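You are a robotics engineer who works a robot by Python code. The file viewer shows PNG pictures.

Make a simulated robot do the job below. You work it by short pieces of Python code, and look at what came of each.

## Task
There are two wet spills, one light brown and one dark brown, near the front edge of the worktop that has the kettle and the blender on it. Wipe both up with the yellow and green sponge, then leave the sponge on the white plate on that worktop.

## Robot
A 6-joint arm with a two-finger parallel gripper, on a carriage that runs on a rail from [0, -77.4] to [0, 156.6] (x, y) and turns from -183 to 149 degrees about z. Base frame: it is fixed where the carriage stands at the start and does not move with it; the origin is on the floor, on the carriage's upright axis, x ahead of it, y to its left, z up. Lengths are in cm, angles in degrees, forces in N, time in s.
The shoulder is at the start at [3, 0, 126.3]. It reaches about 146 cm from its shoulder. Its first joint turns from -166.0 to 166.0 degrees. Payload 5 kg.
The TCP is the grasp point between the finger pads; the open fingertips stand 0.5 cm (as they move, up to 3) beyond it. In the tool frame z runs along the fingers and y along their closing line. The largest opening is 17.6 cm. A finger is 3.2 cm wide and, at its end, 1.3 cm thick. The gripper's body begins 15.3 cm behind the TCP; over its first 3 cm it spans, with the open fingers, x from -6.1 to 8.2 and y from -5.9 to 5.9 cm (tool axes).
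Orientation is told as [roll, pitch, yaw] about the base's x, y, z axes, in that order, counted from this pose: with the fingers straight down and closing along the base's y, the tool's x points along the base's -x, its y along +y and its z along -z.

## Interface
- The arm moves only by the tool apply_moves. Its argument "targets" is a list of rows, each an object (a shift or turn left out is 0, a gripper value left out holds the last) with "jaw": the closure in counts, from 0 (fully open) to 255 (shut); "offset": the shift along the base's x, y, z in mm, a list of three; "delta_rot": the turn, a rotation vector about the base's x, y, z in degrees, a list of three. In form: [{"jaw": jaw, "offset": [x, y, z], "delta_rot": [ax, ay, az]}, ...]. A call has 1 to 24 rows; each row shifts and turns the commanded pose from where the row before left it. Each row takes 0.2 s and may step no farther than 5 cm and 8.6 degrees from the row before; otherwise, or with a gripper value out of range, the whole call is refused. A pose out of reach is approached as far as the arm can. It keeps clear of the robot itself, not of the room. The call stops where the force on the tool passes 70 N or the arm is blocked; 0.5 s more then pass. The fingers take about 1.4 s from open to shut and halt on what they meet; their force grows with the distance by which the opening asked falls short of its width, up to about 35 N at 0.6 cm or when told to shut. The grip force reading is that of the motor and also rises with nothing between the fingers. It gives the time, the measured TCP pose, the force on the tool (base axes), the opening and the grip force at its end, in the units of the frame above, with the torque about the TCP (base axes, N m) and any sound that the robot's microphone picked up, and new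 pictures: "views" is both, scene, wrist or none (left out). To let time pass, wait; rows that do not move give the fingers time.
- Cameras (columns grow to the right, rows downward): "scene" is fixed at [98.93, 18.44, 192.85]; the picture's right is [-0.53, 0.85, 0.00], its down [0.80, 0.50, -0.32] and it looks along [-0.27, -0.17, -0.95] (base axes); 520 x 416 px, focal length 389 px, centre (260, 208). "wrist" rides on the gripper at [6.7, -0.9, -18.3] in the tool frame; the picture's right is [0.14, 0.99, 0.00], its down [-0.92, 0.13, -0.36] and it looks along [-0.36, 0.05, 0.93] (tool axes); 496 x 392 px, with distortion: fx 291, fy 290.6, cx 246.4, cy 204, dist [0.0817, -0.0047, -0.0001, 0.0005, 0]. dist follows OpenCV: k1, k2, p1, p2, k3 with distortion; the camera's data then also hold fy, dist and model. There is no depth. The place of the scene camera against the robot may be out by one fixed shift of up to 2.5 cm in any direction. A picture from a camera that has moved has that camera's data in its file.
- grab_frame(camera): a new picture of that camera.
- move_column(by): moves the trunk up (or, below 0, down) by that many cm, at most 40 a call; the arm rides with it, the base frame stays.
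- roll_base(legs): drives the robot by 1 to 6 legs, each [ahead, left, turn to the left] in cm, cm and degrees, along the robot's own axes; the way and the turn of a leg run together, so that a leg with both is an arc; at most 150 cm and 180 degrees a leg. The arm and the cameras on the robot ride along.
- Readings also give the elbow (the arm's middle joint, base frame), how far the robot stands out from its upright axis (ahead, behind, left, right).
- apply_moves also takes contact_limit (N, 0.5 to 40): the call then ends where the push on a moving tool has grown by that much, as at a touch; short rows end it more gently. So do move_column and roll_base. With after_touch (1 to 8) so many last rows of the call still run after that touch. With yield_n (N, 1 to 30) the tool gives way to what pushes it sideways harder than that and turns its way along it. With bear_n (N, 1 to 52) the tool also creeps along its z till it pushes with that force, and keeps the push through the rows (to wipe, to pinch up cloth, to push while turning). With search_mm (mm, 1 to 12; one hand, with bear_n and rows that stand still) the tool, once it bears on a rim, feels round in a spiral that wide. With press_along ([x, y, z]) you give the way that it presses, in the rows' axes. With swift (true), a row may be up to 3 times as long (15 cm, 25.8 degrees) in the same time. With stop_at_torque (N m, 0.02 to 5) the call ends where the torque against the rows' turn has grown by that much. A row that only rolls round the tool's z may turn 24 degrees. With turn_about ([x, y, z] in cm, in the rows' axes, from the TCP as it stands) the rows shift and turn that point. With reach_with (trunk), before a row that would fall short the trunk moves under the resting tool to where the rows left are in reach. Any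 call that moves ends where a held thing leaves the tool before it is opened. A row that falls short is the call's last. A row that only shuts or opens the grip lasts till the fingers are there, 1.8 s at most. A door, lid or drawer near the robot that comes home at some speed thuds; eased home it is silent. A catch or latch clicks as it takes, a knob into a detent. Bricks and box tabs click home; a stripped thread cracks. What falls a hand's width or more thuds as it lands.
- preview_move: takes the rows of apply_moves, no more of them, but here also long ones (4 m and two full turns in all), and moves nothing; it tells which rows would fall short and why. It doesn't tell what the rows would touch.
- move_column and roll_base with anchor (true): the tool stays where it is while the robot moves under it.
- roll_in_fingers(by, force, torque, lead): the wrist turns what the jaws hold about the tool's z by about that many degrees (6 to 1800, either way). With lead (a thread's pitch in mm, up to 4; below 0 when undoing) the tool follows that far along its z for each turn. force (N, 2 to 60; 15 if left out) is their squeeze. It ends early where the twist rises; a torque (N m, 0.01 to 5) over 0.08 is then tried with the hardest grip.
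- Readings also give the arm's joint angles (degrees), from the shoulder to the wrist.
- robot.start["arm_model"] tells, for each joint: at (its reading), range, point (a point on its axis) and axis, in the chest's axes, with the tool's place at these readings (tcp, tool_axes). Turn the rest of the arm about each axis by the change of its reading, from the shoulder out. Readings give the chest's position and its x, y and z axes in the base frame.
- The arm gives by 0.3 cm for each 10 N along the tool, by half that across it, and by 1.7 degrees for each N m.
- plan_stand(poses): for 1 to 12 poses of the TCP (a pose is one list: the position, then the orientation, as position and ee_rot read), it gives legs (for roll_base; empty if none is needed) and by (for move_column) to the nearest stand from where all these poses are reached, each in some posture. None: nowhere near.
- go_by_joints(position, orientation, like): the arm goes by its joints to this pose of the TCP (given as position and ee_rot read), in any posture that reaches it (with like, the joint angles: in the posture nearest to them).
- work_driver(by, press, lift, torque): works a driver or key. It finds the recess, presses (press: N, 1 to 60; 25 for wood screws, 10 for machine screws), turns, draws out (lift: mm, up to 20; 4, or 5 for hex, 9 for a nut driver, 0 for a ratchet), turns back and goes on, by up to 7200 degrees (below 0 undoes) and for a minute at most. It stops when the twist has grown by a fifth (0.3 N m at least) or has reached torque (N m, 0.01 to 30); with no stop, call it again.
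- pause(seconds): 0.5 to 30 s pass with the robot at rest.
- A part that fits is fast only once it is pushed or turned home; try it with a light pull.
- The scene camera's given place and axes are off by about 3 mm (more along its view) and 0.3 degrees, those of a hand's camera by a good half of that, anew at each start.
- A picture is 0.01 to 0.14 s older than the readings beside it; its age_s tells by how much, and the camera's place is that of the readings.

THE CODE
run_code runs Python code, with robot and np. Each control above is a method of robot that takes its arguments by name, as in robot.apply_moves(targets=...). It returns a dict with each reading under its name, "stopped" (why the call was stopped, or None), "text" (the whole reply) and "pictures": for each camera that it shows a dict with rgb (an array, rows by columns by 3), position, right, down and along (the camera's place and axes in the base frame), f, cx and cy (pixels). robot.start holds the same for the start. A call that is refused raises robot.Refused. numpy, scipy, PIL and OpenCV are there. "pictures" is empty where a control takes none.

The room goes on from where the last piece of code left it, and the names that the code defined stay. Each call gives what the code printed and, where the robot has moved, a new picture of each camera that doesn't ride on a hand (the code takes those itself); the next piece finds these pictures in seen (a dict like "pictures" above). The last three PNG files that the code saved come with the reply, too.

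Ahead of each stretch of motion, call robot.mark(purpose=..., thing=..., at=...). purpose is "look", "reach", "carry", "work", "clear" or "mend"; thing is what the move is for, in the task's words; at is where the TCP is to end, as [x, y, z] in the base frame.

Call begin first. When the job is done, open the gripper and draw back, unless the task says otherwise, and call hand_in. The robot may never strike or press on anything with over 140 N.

Request:
begin()

```text
The code runs in /workdir/runs/start0.
t: 0.0
position: [51.87, -43.51, 113.37]
ee_rot: [-0.1, 0.0, 0.0]
wrist_force: [-0.1, 1.1, 0.4]
moment: [0.03, 0.0, -0.02]
finger_gap: 17.62
grip_force: 0.0
joint angles: [41.7, 27.5, 0.0, 116.2, 0.0, 36.3, -41.7]
elbow: [28.44, -22.73, 181.81]
trunk travel left (down, up): [-23.0, 12.0]
robot x, y, heading: [0.02, 0.33, 0.1]
stands out: [59.1, 24.7, 179.6, 100.4]
chest position: [0.02, 0.03, 126.29]
chest axes: [[1.0, 0.0, 0.0], [0.0, 1.0, 0.0], [0.0, 0.0, 1.0]]
at 0 s; pictures: scene
```

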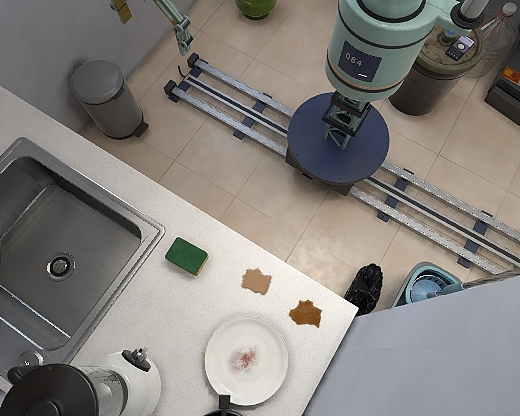

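```python
import numpy as np, cv2
from PIL import Image
print({k:(v if k!='pictures' else list(v.keys())) for k,v in robot.start.items()})
s=robot.grab_frame(camera='scene'); w=robot.grab_frame(camera='wrist')
S=s['pictures']['scene']; W=w['pictures']['wrist']
print({k:v for k,v in S.items() if k!='rgb'}); print({k:v for k,v in W.items() if k!='rgb'})
Image.fromarray(S['rgb']).resize((1560,1248),Image.LANCZOS).save('s0.png')
Image.fromarray(S['rgb'][210:416,140:380]).resize((1440,1236),Image.BICUBIC).save('s0c.png')
Image.fromarray(W['rgb']).resize((992,784),Image.LANCZOS).save('w0.png')
```

```text
{'stopped': None, 'text': 't: 0.0\nposition: [51.87, -43.51, 113.37]\nee_rot: [-0.1, 0.0, 0.0]\nwrist_force: [-0.1, 1.1, 0.4]\nmoment: [0.03, 0.0, -0.02]\nfinger_gap: 17.62\ngrip_force: 0.0\njoint angles: [41.7, 27.5, 0.0, 116.2, 0.0, 36.3, -41.7]\nelbow: [28.44, -22.73, 181.81]\ntrunk travel left (down, up): [-23.0, 12.0]\nrobot x, y, heading: [0.02, 0.33, 0.1]\nstands out: [59.1, 24.7, 179.6, 100.4]\nchest position: [0.02, 0.03, 126.29]\nchest axes: [[1.0, 0.0, 0.0], [0.0, 1.0, 0.0], [0.0, 0.0, 1.0]]', 't': 0.0, 'position': [51.87, -43.51, 113.37], 'ee_rot': [-0.1, 0.0, 0.0], 'wrist_force': [-0.1, 1.1, 0.4], 'moment': [0.03, 0.0, -0.02], 'finger_gap': 17.62, 'grip_force': 0.0, 'joint angles': [41.7, 27.5, 0.0, 116.2, 0.0, 36.3, -41.7], 'elbow': [28.44, -22.73, 181.81], 'trunk travel left (down, up)': [-23.0, 12.0], 'robot x, y, heading': [0.02, 0.33, 0.1], 'stands out': [59.1, 24.7, 179.6, 100.4], 'chest position': [0.02, 0.03, 126.29], 'chest axes': [[1.0, 0.0, 0.0], [0.0, 1.0, 0.0], [0.0, 0.0, 1.0]], 'pictures': ['scene', 'wrist'], 'arm_model': {'at': [41.67, 27.51, 0.0, 116.22, -0.01, 36.29, -41.66], 'range': [[-164.0, 164.0], [-84.0, 118.0], [0.0, 0.0], [2.0, 147.0], [-164.0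, 164.0], [-115.0, 115.0], [-172.0, 172.0]], 'point': [[3.0, 0.0, -17.8], [3.0, 0.0, 0.0], [9.72, -5.98, 17.29], [28.39, -22.6, 55.54], [37.76, -30.93, 46.07], [51.9, -43.51, 20.28], [51.9, -43.51, 13.28]], 'axis': [[0.0, 0.0, -1.0], [0.6648, 0.747, 0.0], [0.0, 0.0, 0.0], [0.6648, 0.747, 0.0], [0.442, -0.3934, -0.8062], [0.6647, 0.7472, -0.0001], [-0.0002, 0.0, -1.0]], 'slides': [False, False, False, False, False, False, False], 'tcp': [51.89, -43.51, -13.02], 'tool_axes': [[-1.0, 0.0, 0.0002], [0.0, 1.0, 0.0], [-0.0002, 0.0, -1.0]]}}
{'position': array([ 98.93,  18.44, 192.85]), 'right': array([-0.5292,  0.8485,  0.    ]), 'down': array([ 0.8034,  0.5011, -0.3215]), 'along': array([-0.2728, -0.1701, -0.9469]), 'f': 389.0, 'cx': 260.0, 'cy': 208.0, 'age_s': 0.09}
{'position': array([ 45.08, -44.46, 131.7 ]), 'right': array([-1.395e-01,  9.902e-01,  2.000e-04]), 'down': array([0.9227, 0.1299, 0.3627]), 'along': array([ 0.3592,  0.0509, -0.9319]), 'f': 291.0, 'cx': 246.4, 'cy': 204.0, 'fy': 290.6, 'dist': array([ 0.0817, -0.0047, -0.0001,  0.0005,  0.    ]), 'model': 'radial', 'age_s': 0.039}
at 0 s; pictures: s0.png, s0c.png, w0.png
```

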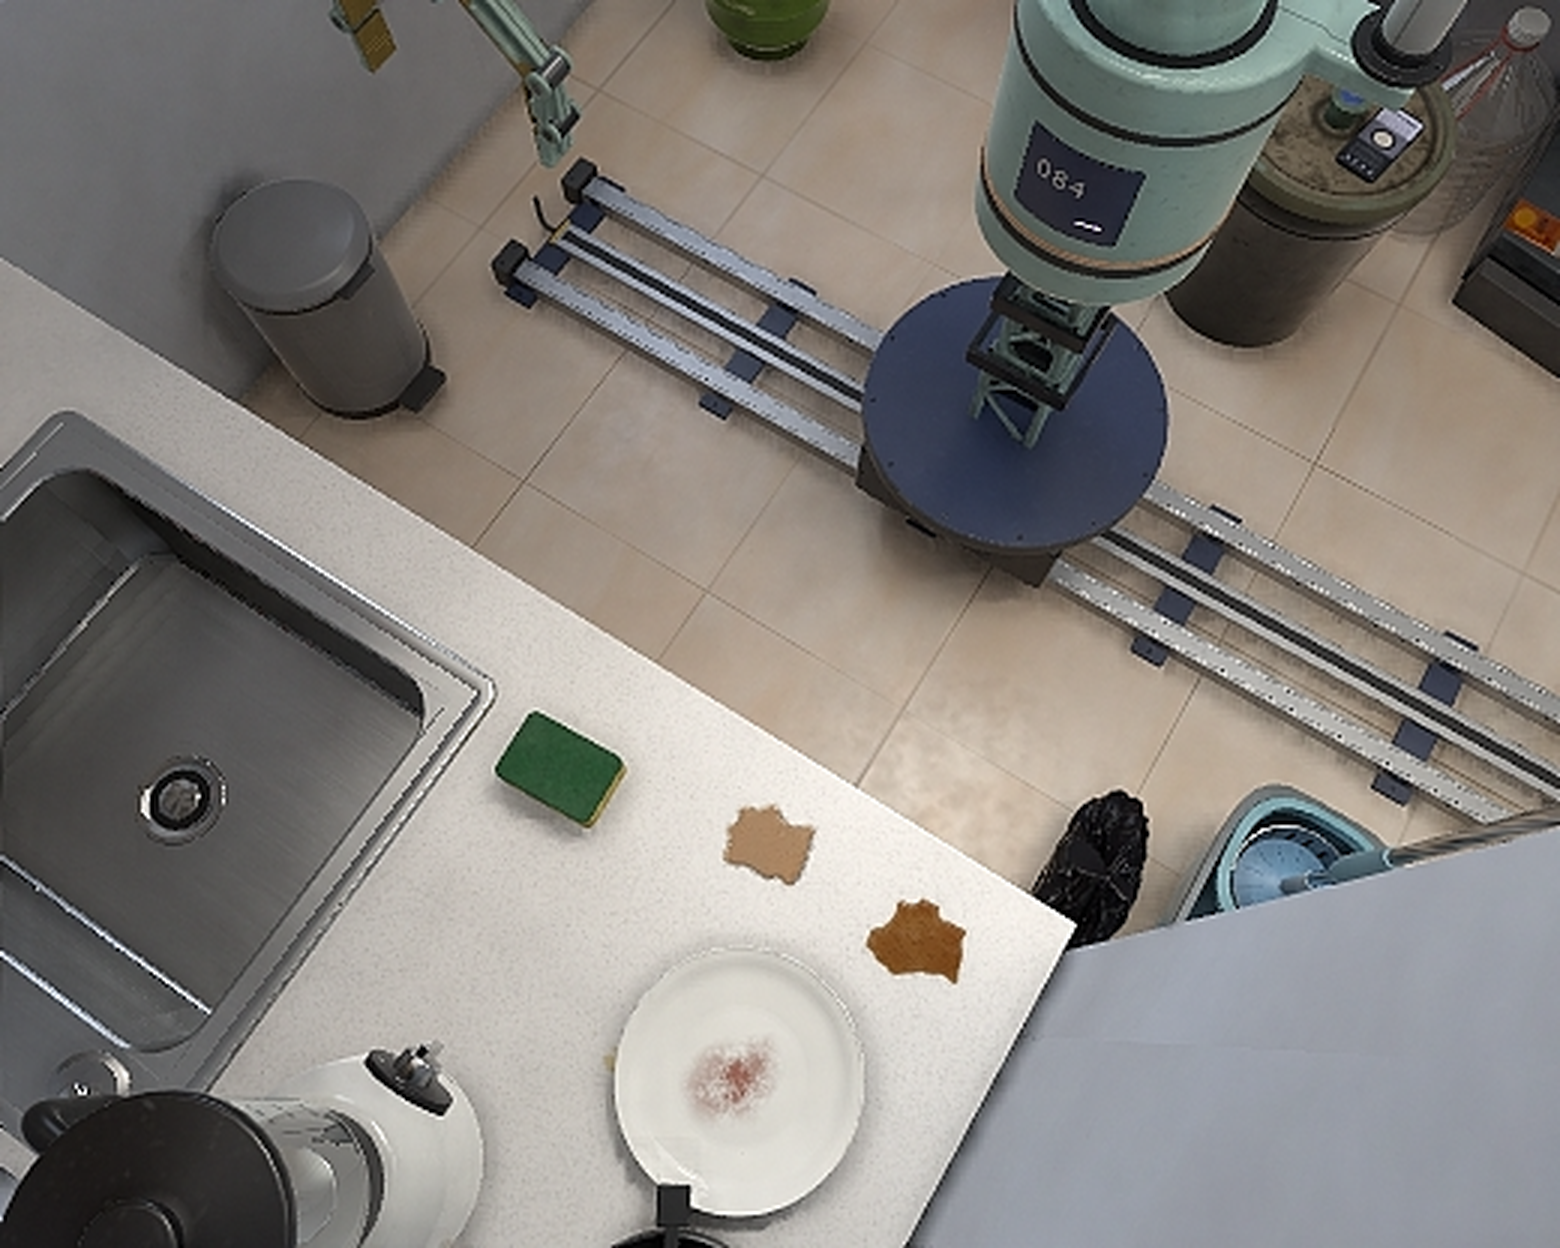

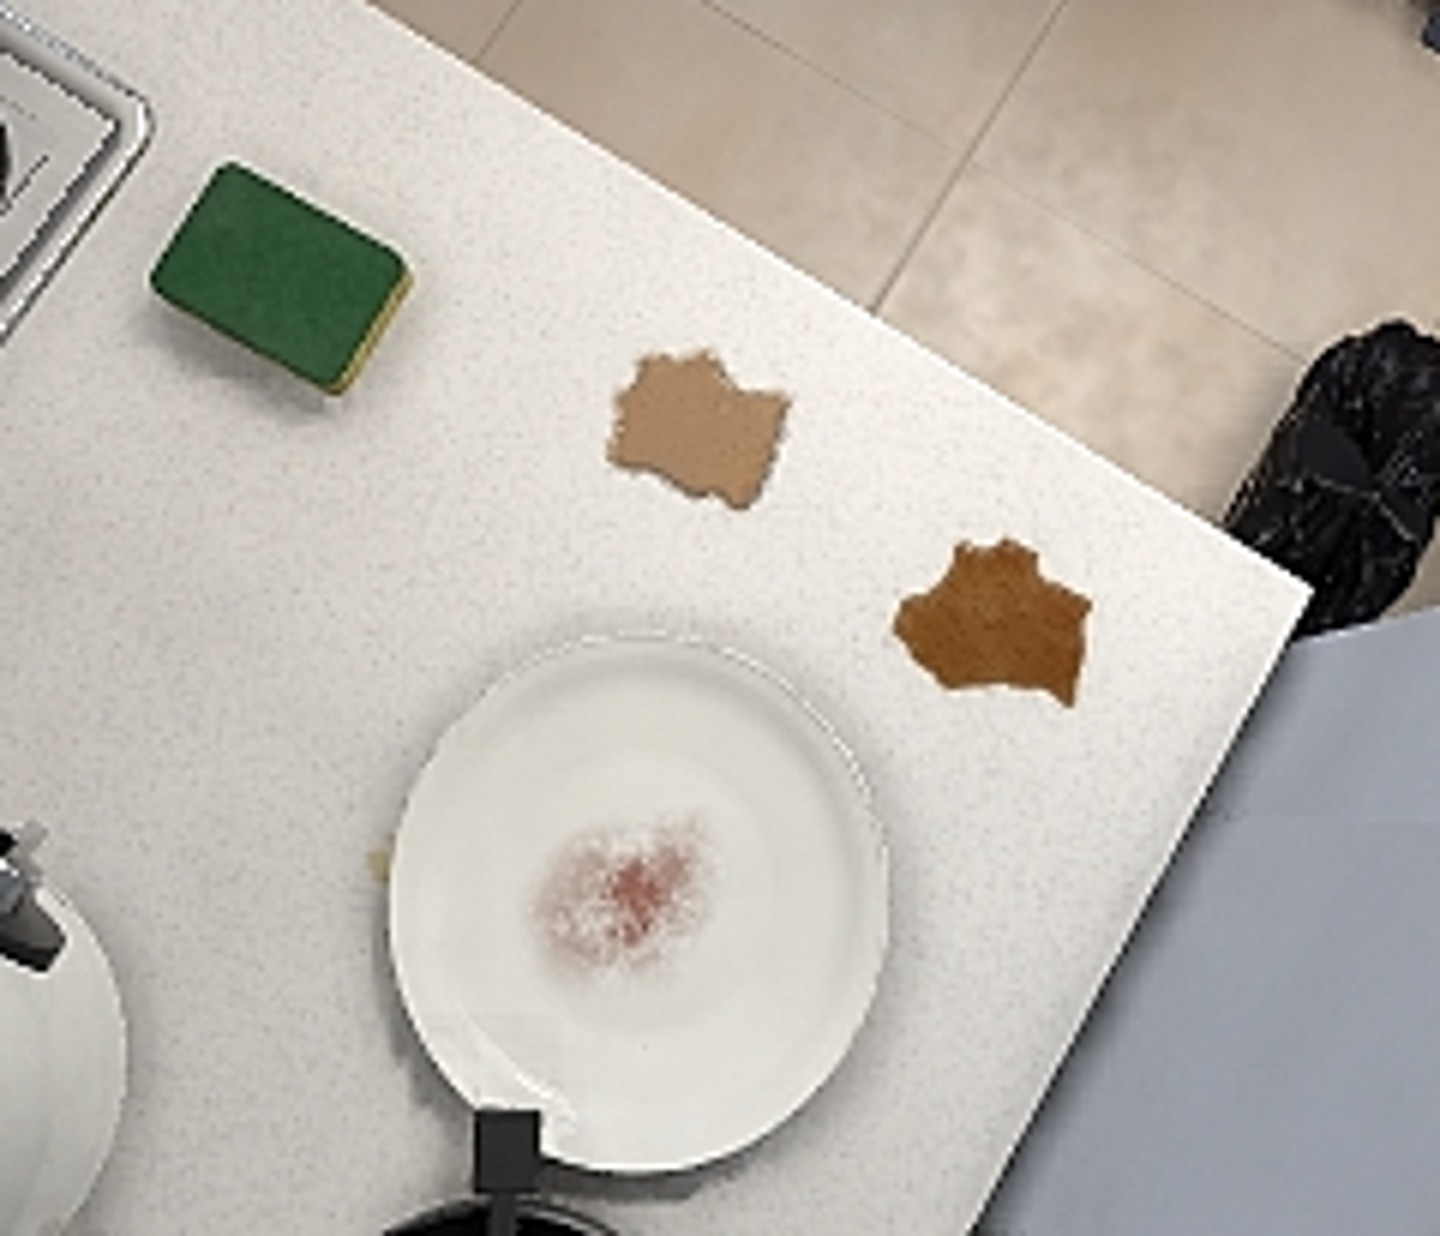

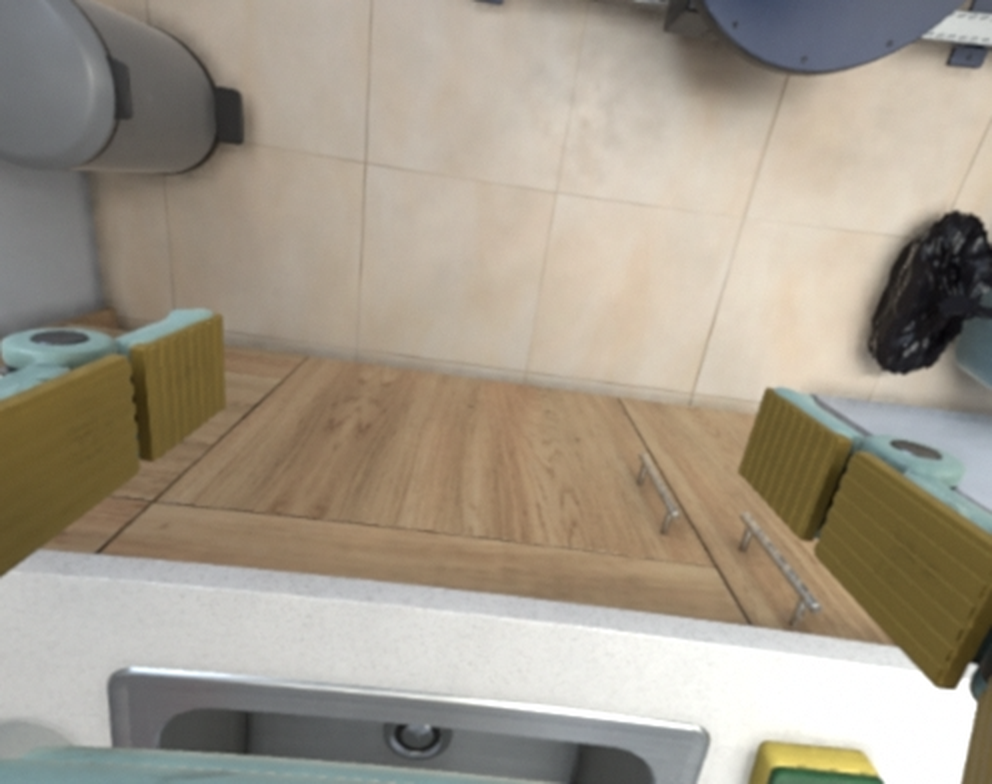

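```python
def ray(C,u,v):
    if 'dist' in C:
        K=np.array([[C['f'],0,C['cx']],[0,C['fy'],C['cy']],[0,0,1]])
        x,y=cv2.undistortPoints(np.array([[[u,v]]],float),K,np.array(C['dist']))[0,0]
    else: x,y=(u-C['cx'])/C['f'],(v-C['cy'])/C['f']
    d=C['along']+x*C['right']+y*C['down']; return np.array(C['position']),d/np.linalg.norm(d)
def onz(C,u,v,z):
    o,d=ray(C,u,v); return o+d*(z-o[2])/d[2]
def tri(*rs):
    A=np.zeros((3,3));b=np.zeros(3)
    for o,d in rs:
        M=np.eye(3)-np.outer(d,d);A+=M;b+=M@o
    p=np.linalg.solve(A,b); return p,[np.linalg.norm(np.cross(p-o,d)) for o,d in rs]
def proj(C,P):
    P=np.atleast_2d(P)-C['position']
    c=np.stack([P@C['right'],P@C['down'],P@C['along']],-1)
    x,y=c[:,0]/c[:,2],c[:,1]/c[:,2]
    if 'dist' in C:
        k1,k2,p1,p2,k3=C['dist'];r=x*x+y*y;g=1+k1*r+k2*r*r+k3*r**3
        x,y=x*g+2*p1*x*y+p2*(r+2*x*x),y*g+p1*(r+2*y*y)+2*p2*x*y
    return np.stack([C['cx']+C['f']*x,C['cy']+C.get('fy',C['f'])*y],-1)
np.set_printoptions(precision=2,suppress=True)
print('sink corner R',tri(ray(S,497/3,685/3),ray(W,708/2,727/2)))
print('sink corner L',tri(ray(S,65/3,408/3),ray(W,112/2,668/2)))
for z in (85,88,90,92,95):
    print(z,'edge scene',onz(S,0,260/3,z),onz(S,1076/3,925/3,z),onz(S,905/3,1247/3,z),' wrist',onz(W,10/2,572/2,z),onz(W,900/2,665/2,z))
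print('floor cross',onz(S,522/3,481/3,0),onz(W,366/2,162/2,0),onz(W,556/2,190/2,0),onz(S,706/3,592/3,0),onz(W,744/2,216/2,0),onz(S,902/3,711/3,0))
Image.fromarray(W['rgb'][300:392,320:496]).resize((1408,736),Image.BICUBIC).save('w0c.png')
```

```text
sink corner R (array([ 88.31, -18.53,  91.53]), [np.float64(0.2573400704900317), np.float64(0.2573400704900203)])
sink corner L (array([ 87.89, -70.53,  92.12]), [np.float64(0.09537792377971772), np.float64(0.09537792377971868)])
85 edge scene [ 77.31 -95.38  85.  ] [78.  36.7 85. ] [108.52  36.6   85.  ]  wrist [ 85.15 -83.3   85.  ] [84.35  1.43 85.  ]
88 edge scene [ 77.92 -92.22  88.  ] [78.59 36.19 88.  ] [108.25  36.09  88.  ]  wrist [ 82.57 -80.8   88.  ] [81.83 -1.52 88.  ]
90 edge scene [ 78.32 -90.11  90.  ] [78.97 35.85 90.  ] [108.07  35.75  90.  ]  wrist [ 80.86 -79.14  90.  ] [80.15 -3.48 90.  ]
92 edge scene [ 78.72 -88.    92.  ] [79.36 35.52 92.  ] [107.89  35.42  92.  ]  wrist [ 79.14 -77.48  92.  ] [78.47 -5.45 92.  ]
95 edge scene [ 79.32 -84.83  95.  ] [79.94 35.01 95.  ] [107.63  34.91  95.  ]  wrist [ 76.57 -74.98  95.  ] [75.94 -8.4  95.  ]
floor cross [ 44.9  -70.62   0.  ] [ 45.72 -70.64   0.  ] [ 45.37 -31.01   0.  ] [ 45.22 -30.41   0.  ] [45.39  9.1   0.  ] [45.65  9.69  0.  ]
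at 0 s; pictures: w0c.png
```

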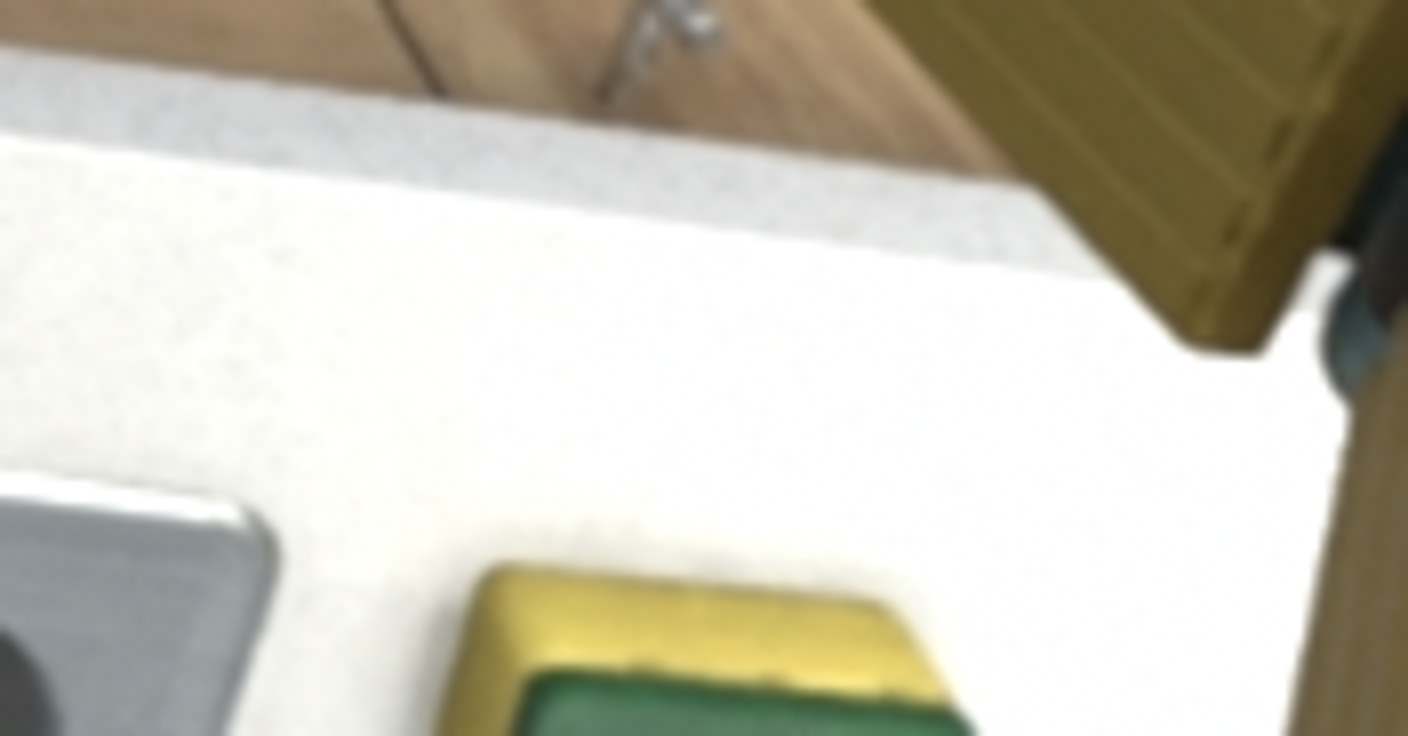

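```python
def topdown(C,z,x0=72,x1=125,y0=-25,y1=45,k=20,grid=True):
    xs=x0+np.arange(int((x1-x0)*k))/k; ys=y0+np.arange(int((y1-y0)*k))/k
    X,Y=np.meshgrid(xs,ys,indexing='ij')
    uv=proj(C,np.stack([X.ravel(),Y.ravel(),np.full(X.size,z)],-1)).astype(np.float32).reshape(X.shape+(2,))
    im=cv2.remap(C['rgb'],uv[...,0],uv[...,1],cv2.INTER_CUBIC)
    if grid:
        ov=im.copy()
        for x in range(int(np.ceil(x0/5)*5),int(x1),5):
            cv2.line(ov,(0,int((x-x0)*k)),(im.shape[1],int((x-x0)*k)),(0,0,255),1)
        for y in range(int(np.ceil(y0/5)*5),int(y1),5):
            cv2.line(ov,(int((y-y0)*k),0),(int((y-y0)*k),im.shape[0]),(0,0,255),1)
        im=cv2.addWeighted(im,.7,ov,.3,0)
        for x in range(int(np.ceil(x0/5)*5),int(x1),5): cv2.putText(im,str(x),(2,int((x-x0)*k)),0,.5,(255,0,0),1)
        for y in range(int(np.ceil(y0/5)*5),int(y1),5): cv2.putText(im,str(y),(int((y-y0)*k),14),0,.5,(255,0,0),1)
    return im
Image.fromarray(topdown(S,91.5)).save('td.png')
for p in [(228,157),(412,262),(332,392),(145,284)]:
    print(onz(S,140+(p[0]+.5)/6-.5,210+(p[1]+.5)/6-.5,95))
for p,z in [((490,565),91.5),((890,603),91.5),((530,680),95),((960,715),95)]:
    print(onz(W,320+p[0]/8-.5,300+p[1]/8-.5,z))
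print('fridge edge',[ (z,onz(S,519,833/3,z)) for z in (130,140,150,155,160)],[ (z,onz(S,1070/3,951/3,z)) for z in (0,60,80,90)])
```

```text
[ 88.5  -13.25  95.  ]
[88.1 -3.9 95. ]
[94.43 -3.61 95.  ]
[ 94.88 -12.98  95.  ]
[ 89.24 -13.63  91.5 ]
[88.65 -4.85 91.5 ]
[ 88.32 -14.65  95.  ]
[87.54 -5.97 95.  ]
fridge edge [(130, array([ 68.82,  48.76, 130.  ])), (140, array([ 73.61,  43.94, 140.  ])), (150, array([ 78.4 ,  39.11, 150.  ])), (155, array([ 80.8,  36.7, 155. ])), (160, array([ 83.19,  34.29, 160.  ]))] [(0, array([65.61, 52.13,  0.  ])), (60, array([75.97, 41.65, 60.  ])), (80, array([79.43, 38.16, 80.  ])), (90, array([81.16, 36.41, 90.  ]))]
at 0 s; pictures: td.png
```

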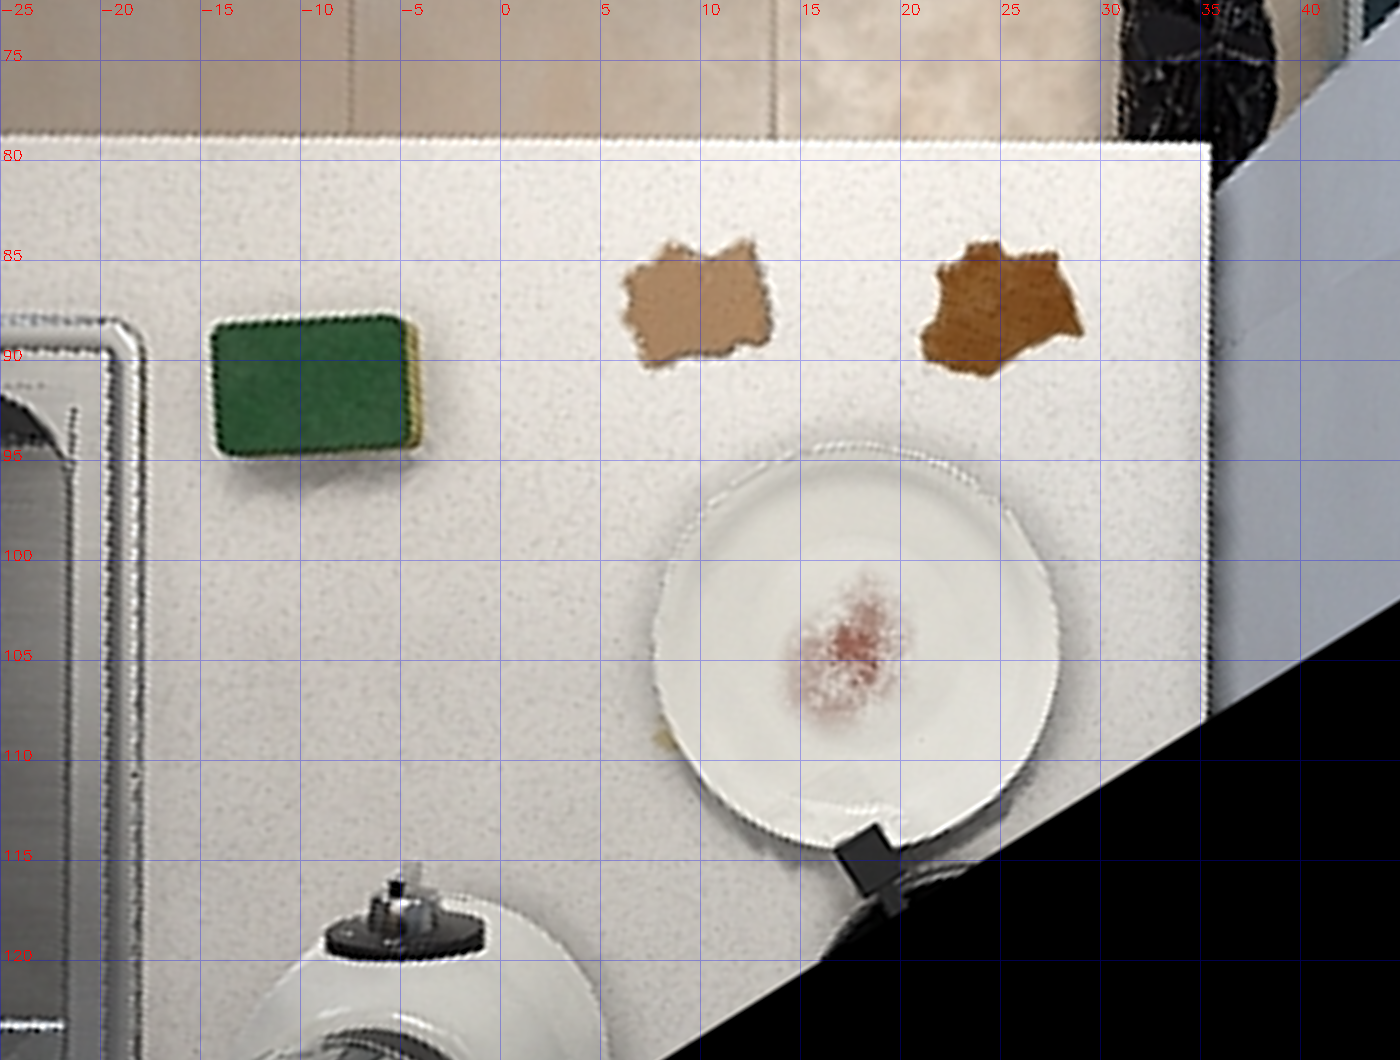

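```python
cmd=np.array([51.87,-43.51,113.37]); cyaw=0.0
def ease(n):
    t=np.arange(n+1)/n; return (1-np.cos(np.pi*t))/2
def rows_from(P,Yw=None,J=None):
    P=np.array(P,float); rows=[]; p=cmd.copy(); y=cyaw
    for i,q in enumerate(P):
        r={'offset':[float(v) for v in (q-p)*10]}; p=q
        if Yw is not None: r['delta_rot']=[0,0,float(Yw[i]-y)]; y=Yw[i]
        if J is not None: r['jaw']=int(round(J[i]))
        rows.append(r)
    return rows
def show(r):
    print(r['text'])
tgt=np.array([91.4,-8.7,104.0]); e=ease(19)[1:]
P=cmd+np.outer(e,tgt-cmd); P[:,2]=cmd[2]+(tgt[2]-cmd[2])*e**2
rows=rows_from(P,e*92.5,e*115)
pv=robot.preview_move(targets=rows); print(pv['text'])
```

```text
every row is in reach
at 0 s; pictures: scene
```

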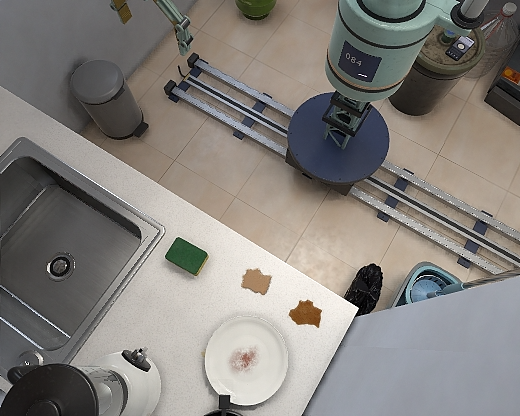

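```python
robot.mark(purpose='reach',thing='yellow and green sponge',at=[91.4,-8.7,95.4])
r=robot.apply_moves(targets=rows,views='both'); show(r)
cmd=tgt.copy(); cyaw=92.5
W1=r['pictures']['wrist']; S1=r['pictures']['scene']
print({k:v for k,v in W1.items() if k!='rgb'})
Image.fromarray(W1['rgb']).resize((1488,1176),Image.BICUBIC).save('w1.png')
Image.fromarray(S1['rgb']).resize((1560,1248),Image.BICUBIC).save('s1.png')
```

```text
t: 4.2
position: [91.52, -8.72, 103.89]
ee_rot: [0.1, 0.1, 92.7]
wrist_force: [0.0, 0.0, -0.1]
moment: [-0.05, -0.01, -0.05]
finger_gap: 9.68
grip_force: 0.1
joint angles: [5.6, 48.4, 0.0, 84.6, -0.1, 47.2, -98.2]
elbow: [54.48, -5.11, 166.37]
joints allow a turn about the tool's z of: [270.0, -70.0]
trunk travel left (down, up): [-23.0, 12.0]
robot x, y, heading: [0.02, 0.33, 0.1]
stands out: [99.5, 24.7, 179.6, 100.4]
chest position: [0.03, 0.04, 126.29]
chest axes: [[1.0, 0.0, -0.0001], [0.0, 1.0, -0.0001], [0.0001, 0.0001, 1.0]]
{'position': array([ 92.8 , -15.34, 122.24]), 'right': array([-0.98, -0.18,  0.  ]), 'down': array([-0.17,  0.92,  0.36]), 'along': array([-0.07,  0.35, -0.93]), 'f': 291.0, 'cx': 246.4, 'cy': 204.0, 'fy': 290.6, 'dist': array([ 0.08, -0.  , -0.  ,  0.  ,  0.  ]), 'model': 'radial', 'age_s': 0.035}
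at 4 s; pictures: scene, w1.png, s1.png
```

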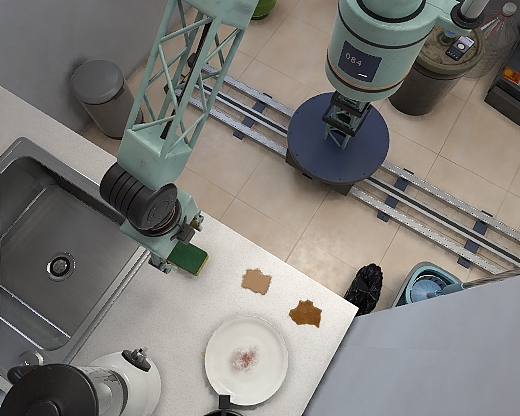

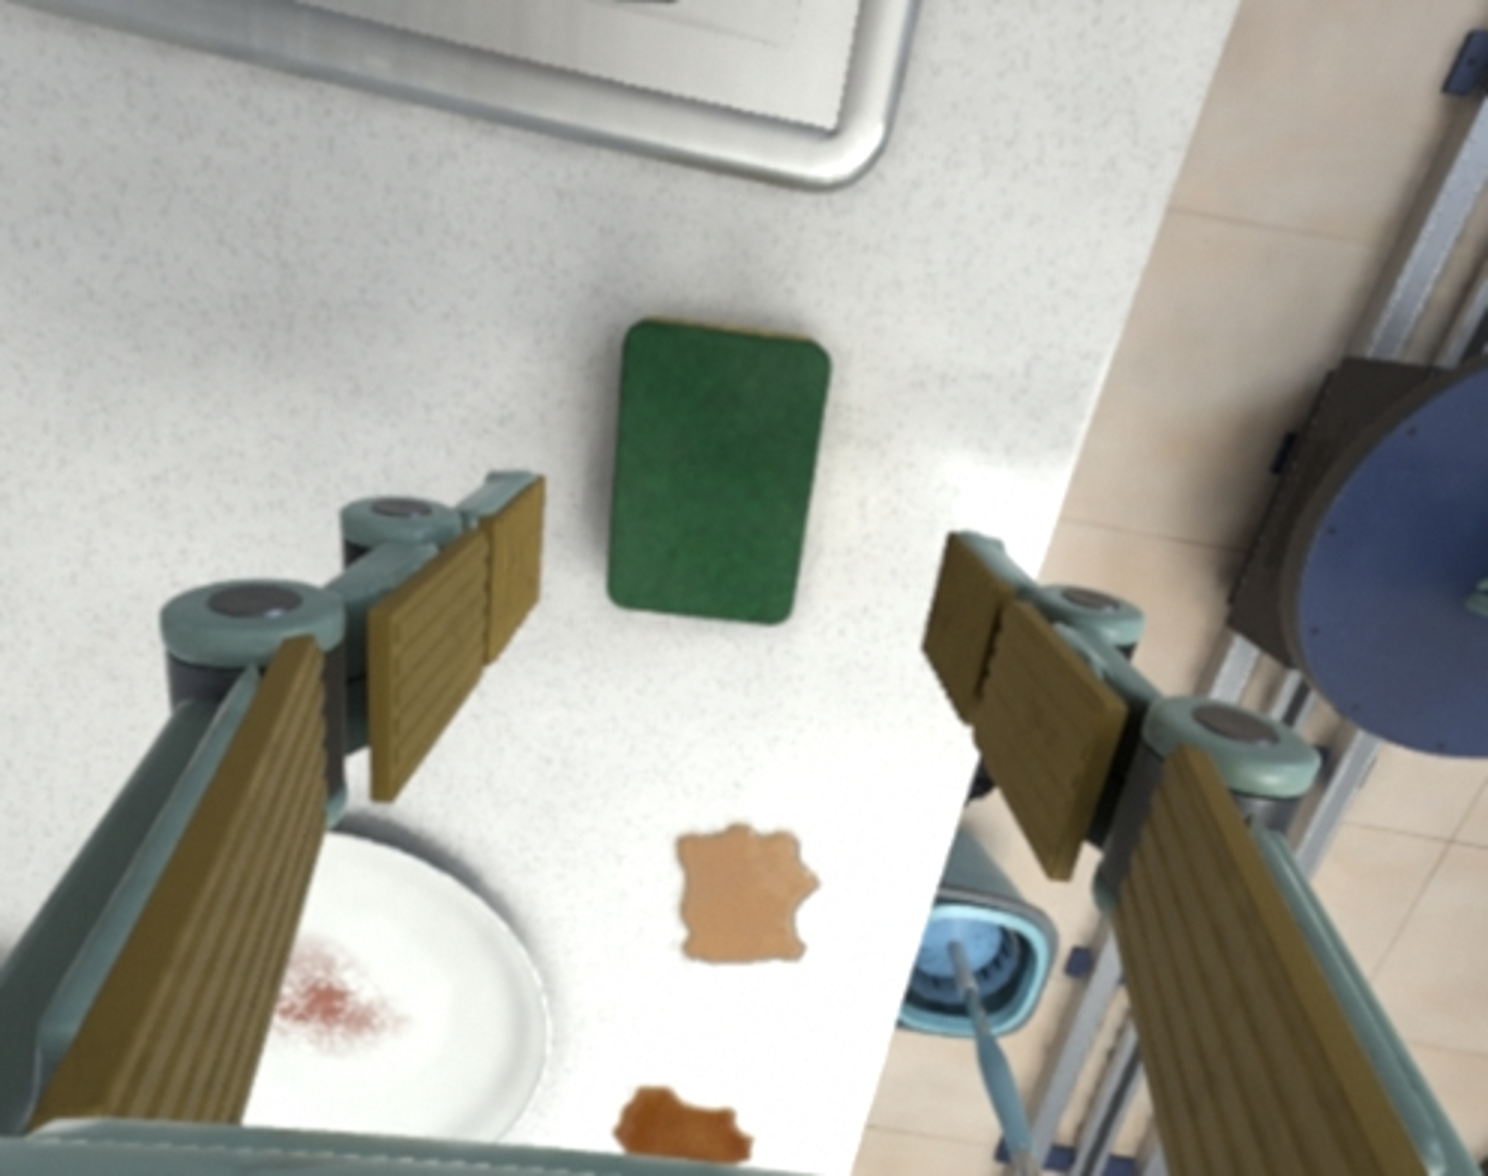

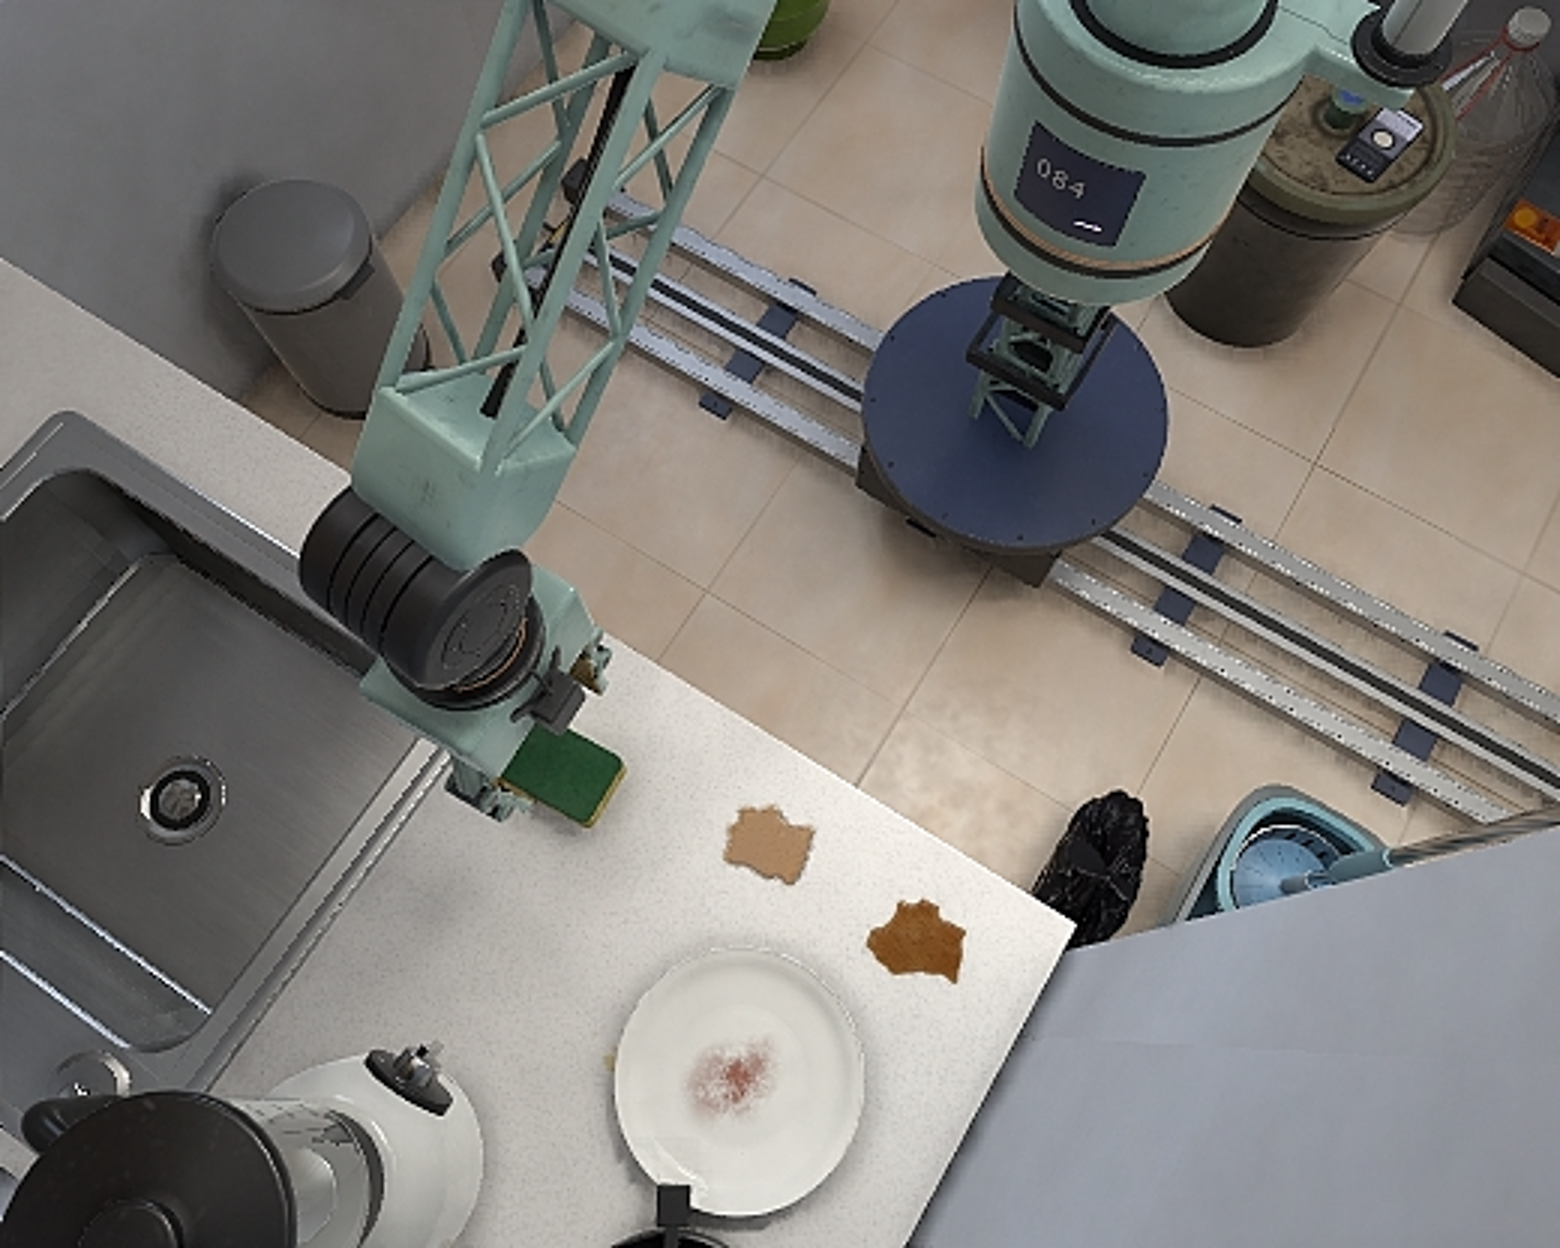

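```python
def p3(u,v): return (u+.5)/3-.5,(v+.5)/3-.5
def p2(u,v): return (u+.5)/2-.5,(v+.5)/2-.5
def p6(u,v): return 140+(u+.5)/6-.5,210+(v+.5)/6-.5
def p8(u,v): return 320+(u+.5)/8-.5,300+(v+.5)/8-.5
def Rtool(yaw):
    a=np.radians(yaw); Rz=np.array([[np.cos(a),-np.sin(a),0],[np.sin(a),np.cos(a),0],[0,0,1]])
    return Rz@np.diag([-1,1,-1])
def intool(C,uv,tcp,yaw,y):
    o,d=ray(C,*uv);R=Rtool(yaw);o=R.T@(o-tcp);d=R.T@d
    return o+d*(y-o[1])/d[1]
tcp=np.array(r['position'])
for uv,y in [((545,477),-4.84),((540,598),-4.84),((950,534),4.84),((922,648),4.84),((492,528),-4.84),((385,612),-4.84),((1110,708),4.84)]:
    print('tip',intool(W1,p3(*uv),tcp,92.7,y))
for uv,y in [((222,314),-8.81),((225,405),-8.81),((767,388),8.81),((738,470),8.81)]:
    print('tip open',intool(W,p2(*uv),np.array(robot.start['position']),0,y))
print('sponge top corner W,W1',tri(ray(W,*p8(535,678)),ray(W1,*p3(823,347))))
print('sponge top corner2 W,W1',tri(ray(W,*p8(960,715)),ray(W1,*p3(788,619))))
for a,b in [((230,163),(823,347)),((405,264),(788,619)),((330,386),(614,602)),((151,282),(632,326))]:
    print('sponge S,W1',tri(ray(S,*p6(*a)),ray(W1,*p3(*b))))
for a,b in [((610,460),(679,838)),((745,508),(686,955)),((790,396),(803,955)),((708,351),(819,883)),((642,357),(793,834)),((1008,538),(751,1140)),((958,545),(734,1110))]:
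    print('spill S,W1',tri(ray(S,*p6(*a)),ray(W1,*p3(*b))))
for z in (90.5,91,91.5,92): print(z,'edge W1',onz(W1,*p3(1241,0),z),onz(W1,*p3(853,1170),z),'W',onz(W,*p8(0,135),z),onz(W,*p8(1100,280),z))
Image.fromarray(topdown(W1,91.5)).save('td1.png')
Image.fromarray(topdown(W1,94.7,84,99,-17,0,60)).save('td2.png')
```

```text
tip [ 1.62 -4.84  2.05]
tip [-1.53 -4.84  2.3 ]
tip [1.62 4.84 1.84]
tip [-1.41  4.84  1.93]
tip [ 1.71 -4.84 -2.71]
tip [ 2.06 -4.84 -7.89]
tip [ 1.84  4.84 -7.53]
tip open [ 1.67 -8.81  0.06]
tip open [-1.42 -8.81  0.06]
tip open [ 1.7   8.81 -0.04]
tip open [-1.39  8.81  0.06]
sponge top corner W,W1 (array([ 89.76, -13.62,  93.76]), [np.float64(0.08780385577047463), np.float64(0.08780385577048111)])
sponge top corner2 W,W1 (array([89.01, -4.61, 93.74]), [np.float64(0.02114109454496324), np.float64(0.021141094544965416)])
sponge S,W1 (array([ 89.09, -13.65,  92.98]), [np.float64(0.6270328708943954), np.float64(0.6270328708943966)])
sponge S,W1 (array([88.55, -4.45, 93.38]), [np.float64(0.39689116607314684), np.float64(0.39689116607317787)])
sponge S,W1 (array([94.64, -4.13, 94.04]), [np.float64(0.4237932669861789), np.float64(0.42379326698615905)])
sponge S,W1 (array([ 95.14, -13.11,  94.68]), [np.float64(0.5093952302210938), np.float64(0.5093952302211111)])
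spill S,W1 (array([90.71,  7.3 , 90.75]), [np.float64(0.42629687705848807), np.float64(0.4262968770584842)])
spill S,W1 (array([89.37, 13.35, 90.76]), [np.float64(0.44539345271968434), np.float64(0.4453934527197228)])
spill S,W1 (array([84.19, 12.52, 90.56]), [np.float64(0.40558566814434427), np.float64(0.40558566814431385)])
spill S,W1 (array([84.39,  8.45, 90.71]), [np.float64(0.3616591601114922), np.float64(0.3616591601114852)])
spill S,W1 (array([86.1 ,  6.13, 90.82]), [np.float64(0.3012714945616099), np.float64(0.30127149456162033)])
spill S,W1 (array([84.47, 23.59, 90.84]), [np.float64(0.4112130863144449), np.float64(0.4112130863144527)])
spill S,W1 (array([85.73, 21.91, 90.8 ]), [np.float64(0.2991912890652352), np.float64(0.29919128906523645)])
90.5 edge W1 [ 79.58 -24.94  90.5 ] [79.45 24.95 90.5 ] W [ 80.16 -26.55  90.5 ] [79.94 -2.7  90.5 ]
91 edge W1 [ 79.79 -24.79  91.  ] [79.66 24.31 91.  ] W [ 79.73 -26.77  91.  ] [79.52 -3.21 91.  ]
91.5 edge W1 [ 80.   -24.64  91.5 ] [79.87 23.68 91.5 ] W [ 79.31 -26.99  91.5 ] [79.09 -3.72 91.5 ]
92 edge W1 [ 80.21 -24.49  92.  ] [80.08 23.04 92.  ] W [ 78.88 -27.2   92.  ] [78.67 -4.22 92.  ]
at 4 s; pictures: td1.png, td2.png
```

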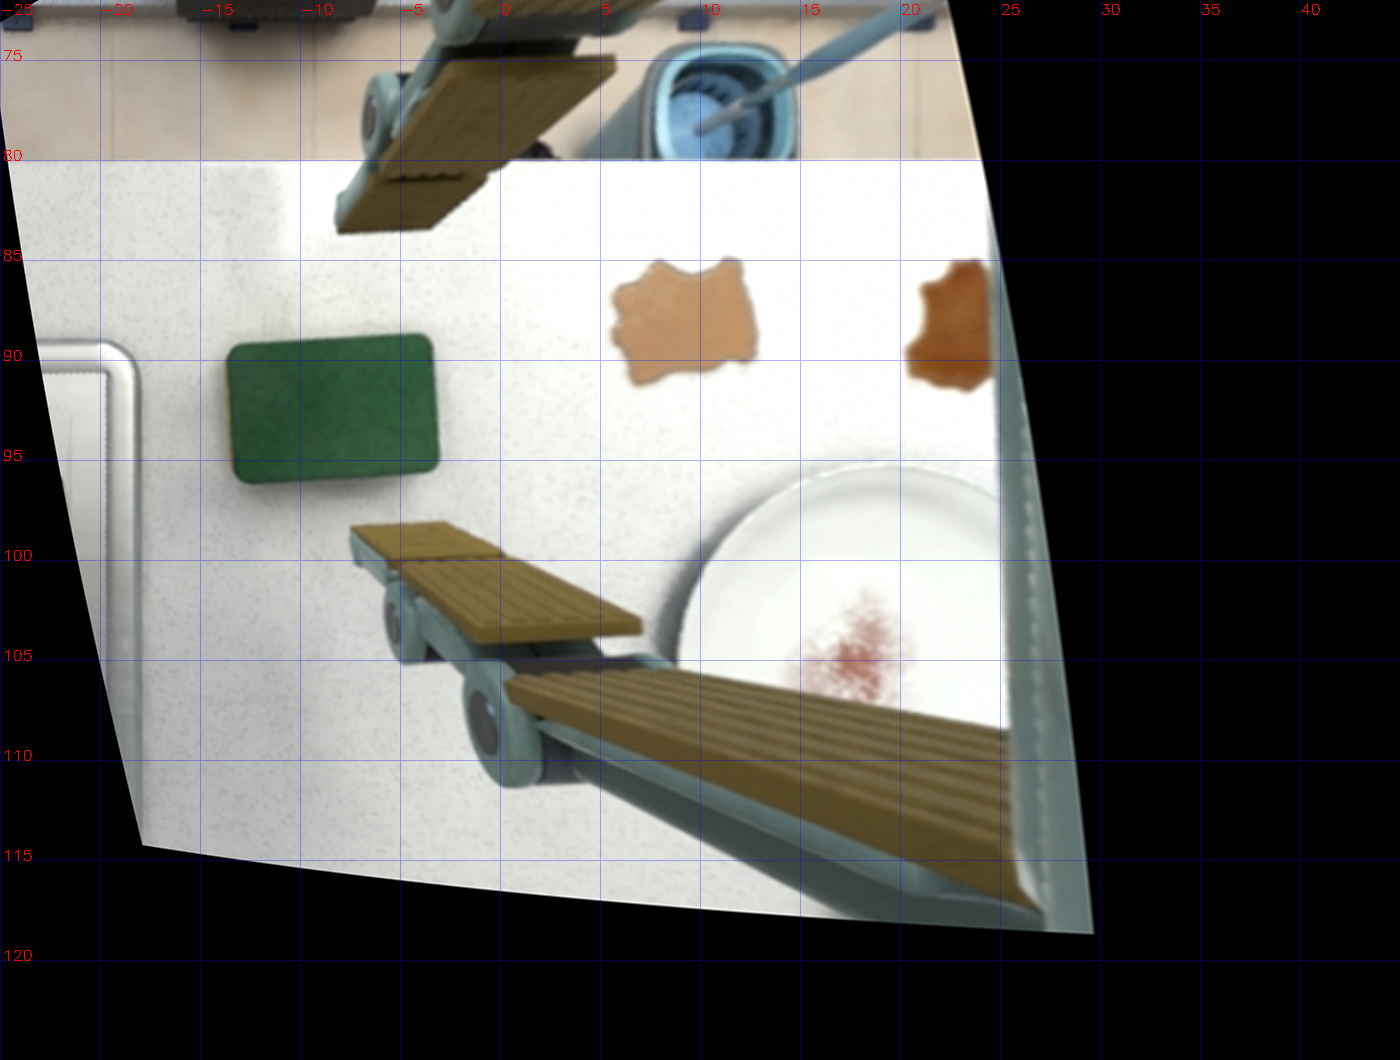

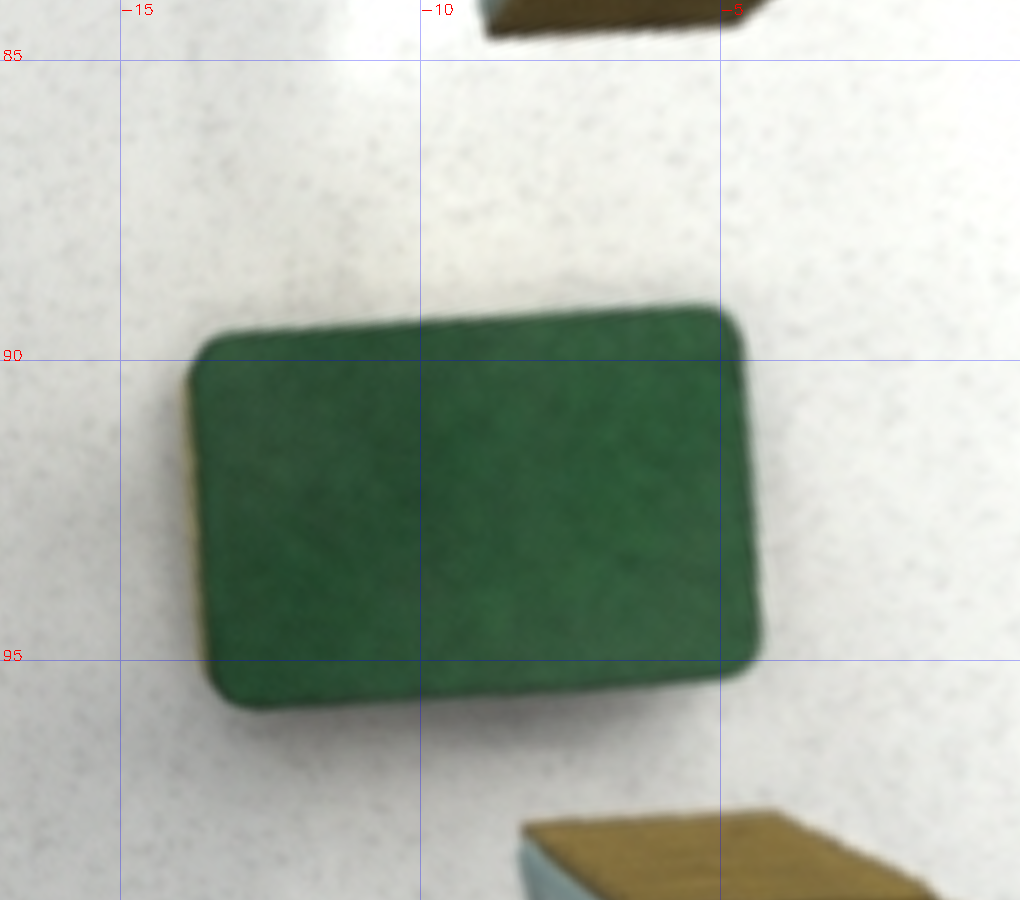

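```python
tgt=np.array([92.35,-8.9,94.7]); e=ease(7)[1:]
P=cmd+np.outer(np.minimum(1,e*1.8),tgt-cmd); P[:,2]=cmd[2]+(tgt[2]-cmd[2])*e
rows=rows_from(P,cyaw+np.minimum(1,e*1.8)*0.9)
r=robot.apply_moves(targets=rows+[{'jaw':176}],views='both'); show(r)
cmd=tgt.copy(); cyaw=93.4
W2=r['pictures']['wrist']; S2=r['pictures']['scene']
Image.fromarray(W2['rgb']).resize((1488,1176),Image.BICUBIC).save('w2.png')
```

```text
t: 6.9
position: [92.31, -8.8, 94.74]
ee_rot: [0.1, 0.0, 93.5]
wrist_force: [-0.1, 0.2, 0.3]
moment: [-0.02, -0.01, 0.02]
finger_gap: 5.55
grip_force: 4.8
joint angles: [5.7, 54.5, 0.0, 84.3, 0.0, 41.2, -99.2]
elbow: [58.3, -5.61, 160.52]
joints allow a turn about the tool's z of: [270.0, -70.0]
trunk travel left (down, up): [-23.0, 12.0]
robot x, y, heading: [0.02, 0.33, 0.1]
stands out: [98.5, 24.7, 179.6, 100.4]
chest position: [0.02, 0.03, 126.29]
chest axes: [[1.0, 0.0, 0.0], [0.0, 1.0, 0.0], [0.0, 0.0, 1.0]]
at 7 s; pictures: scene, w2.png
```

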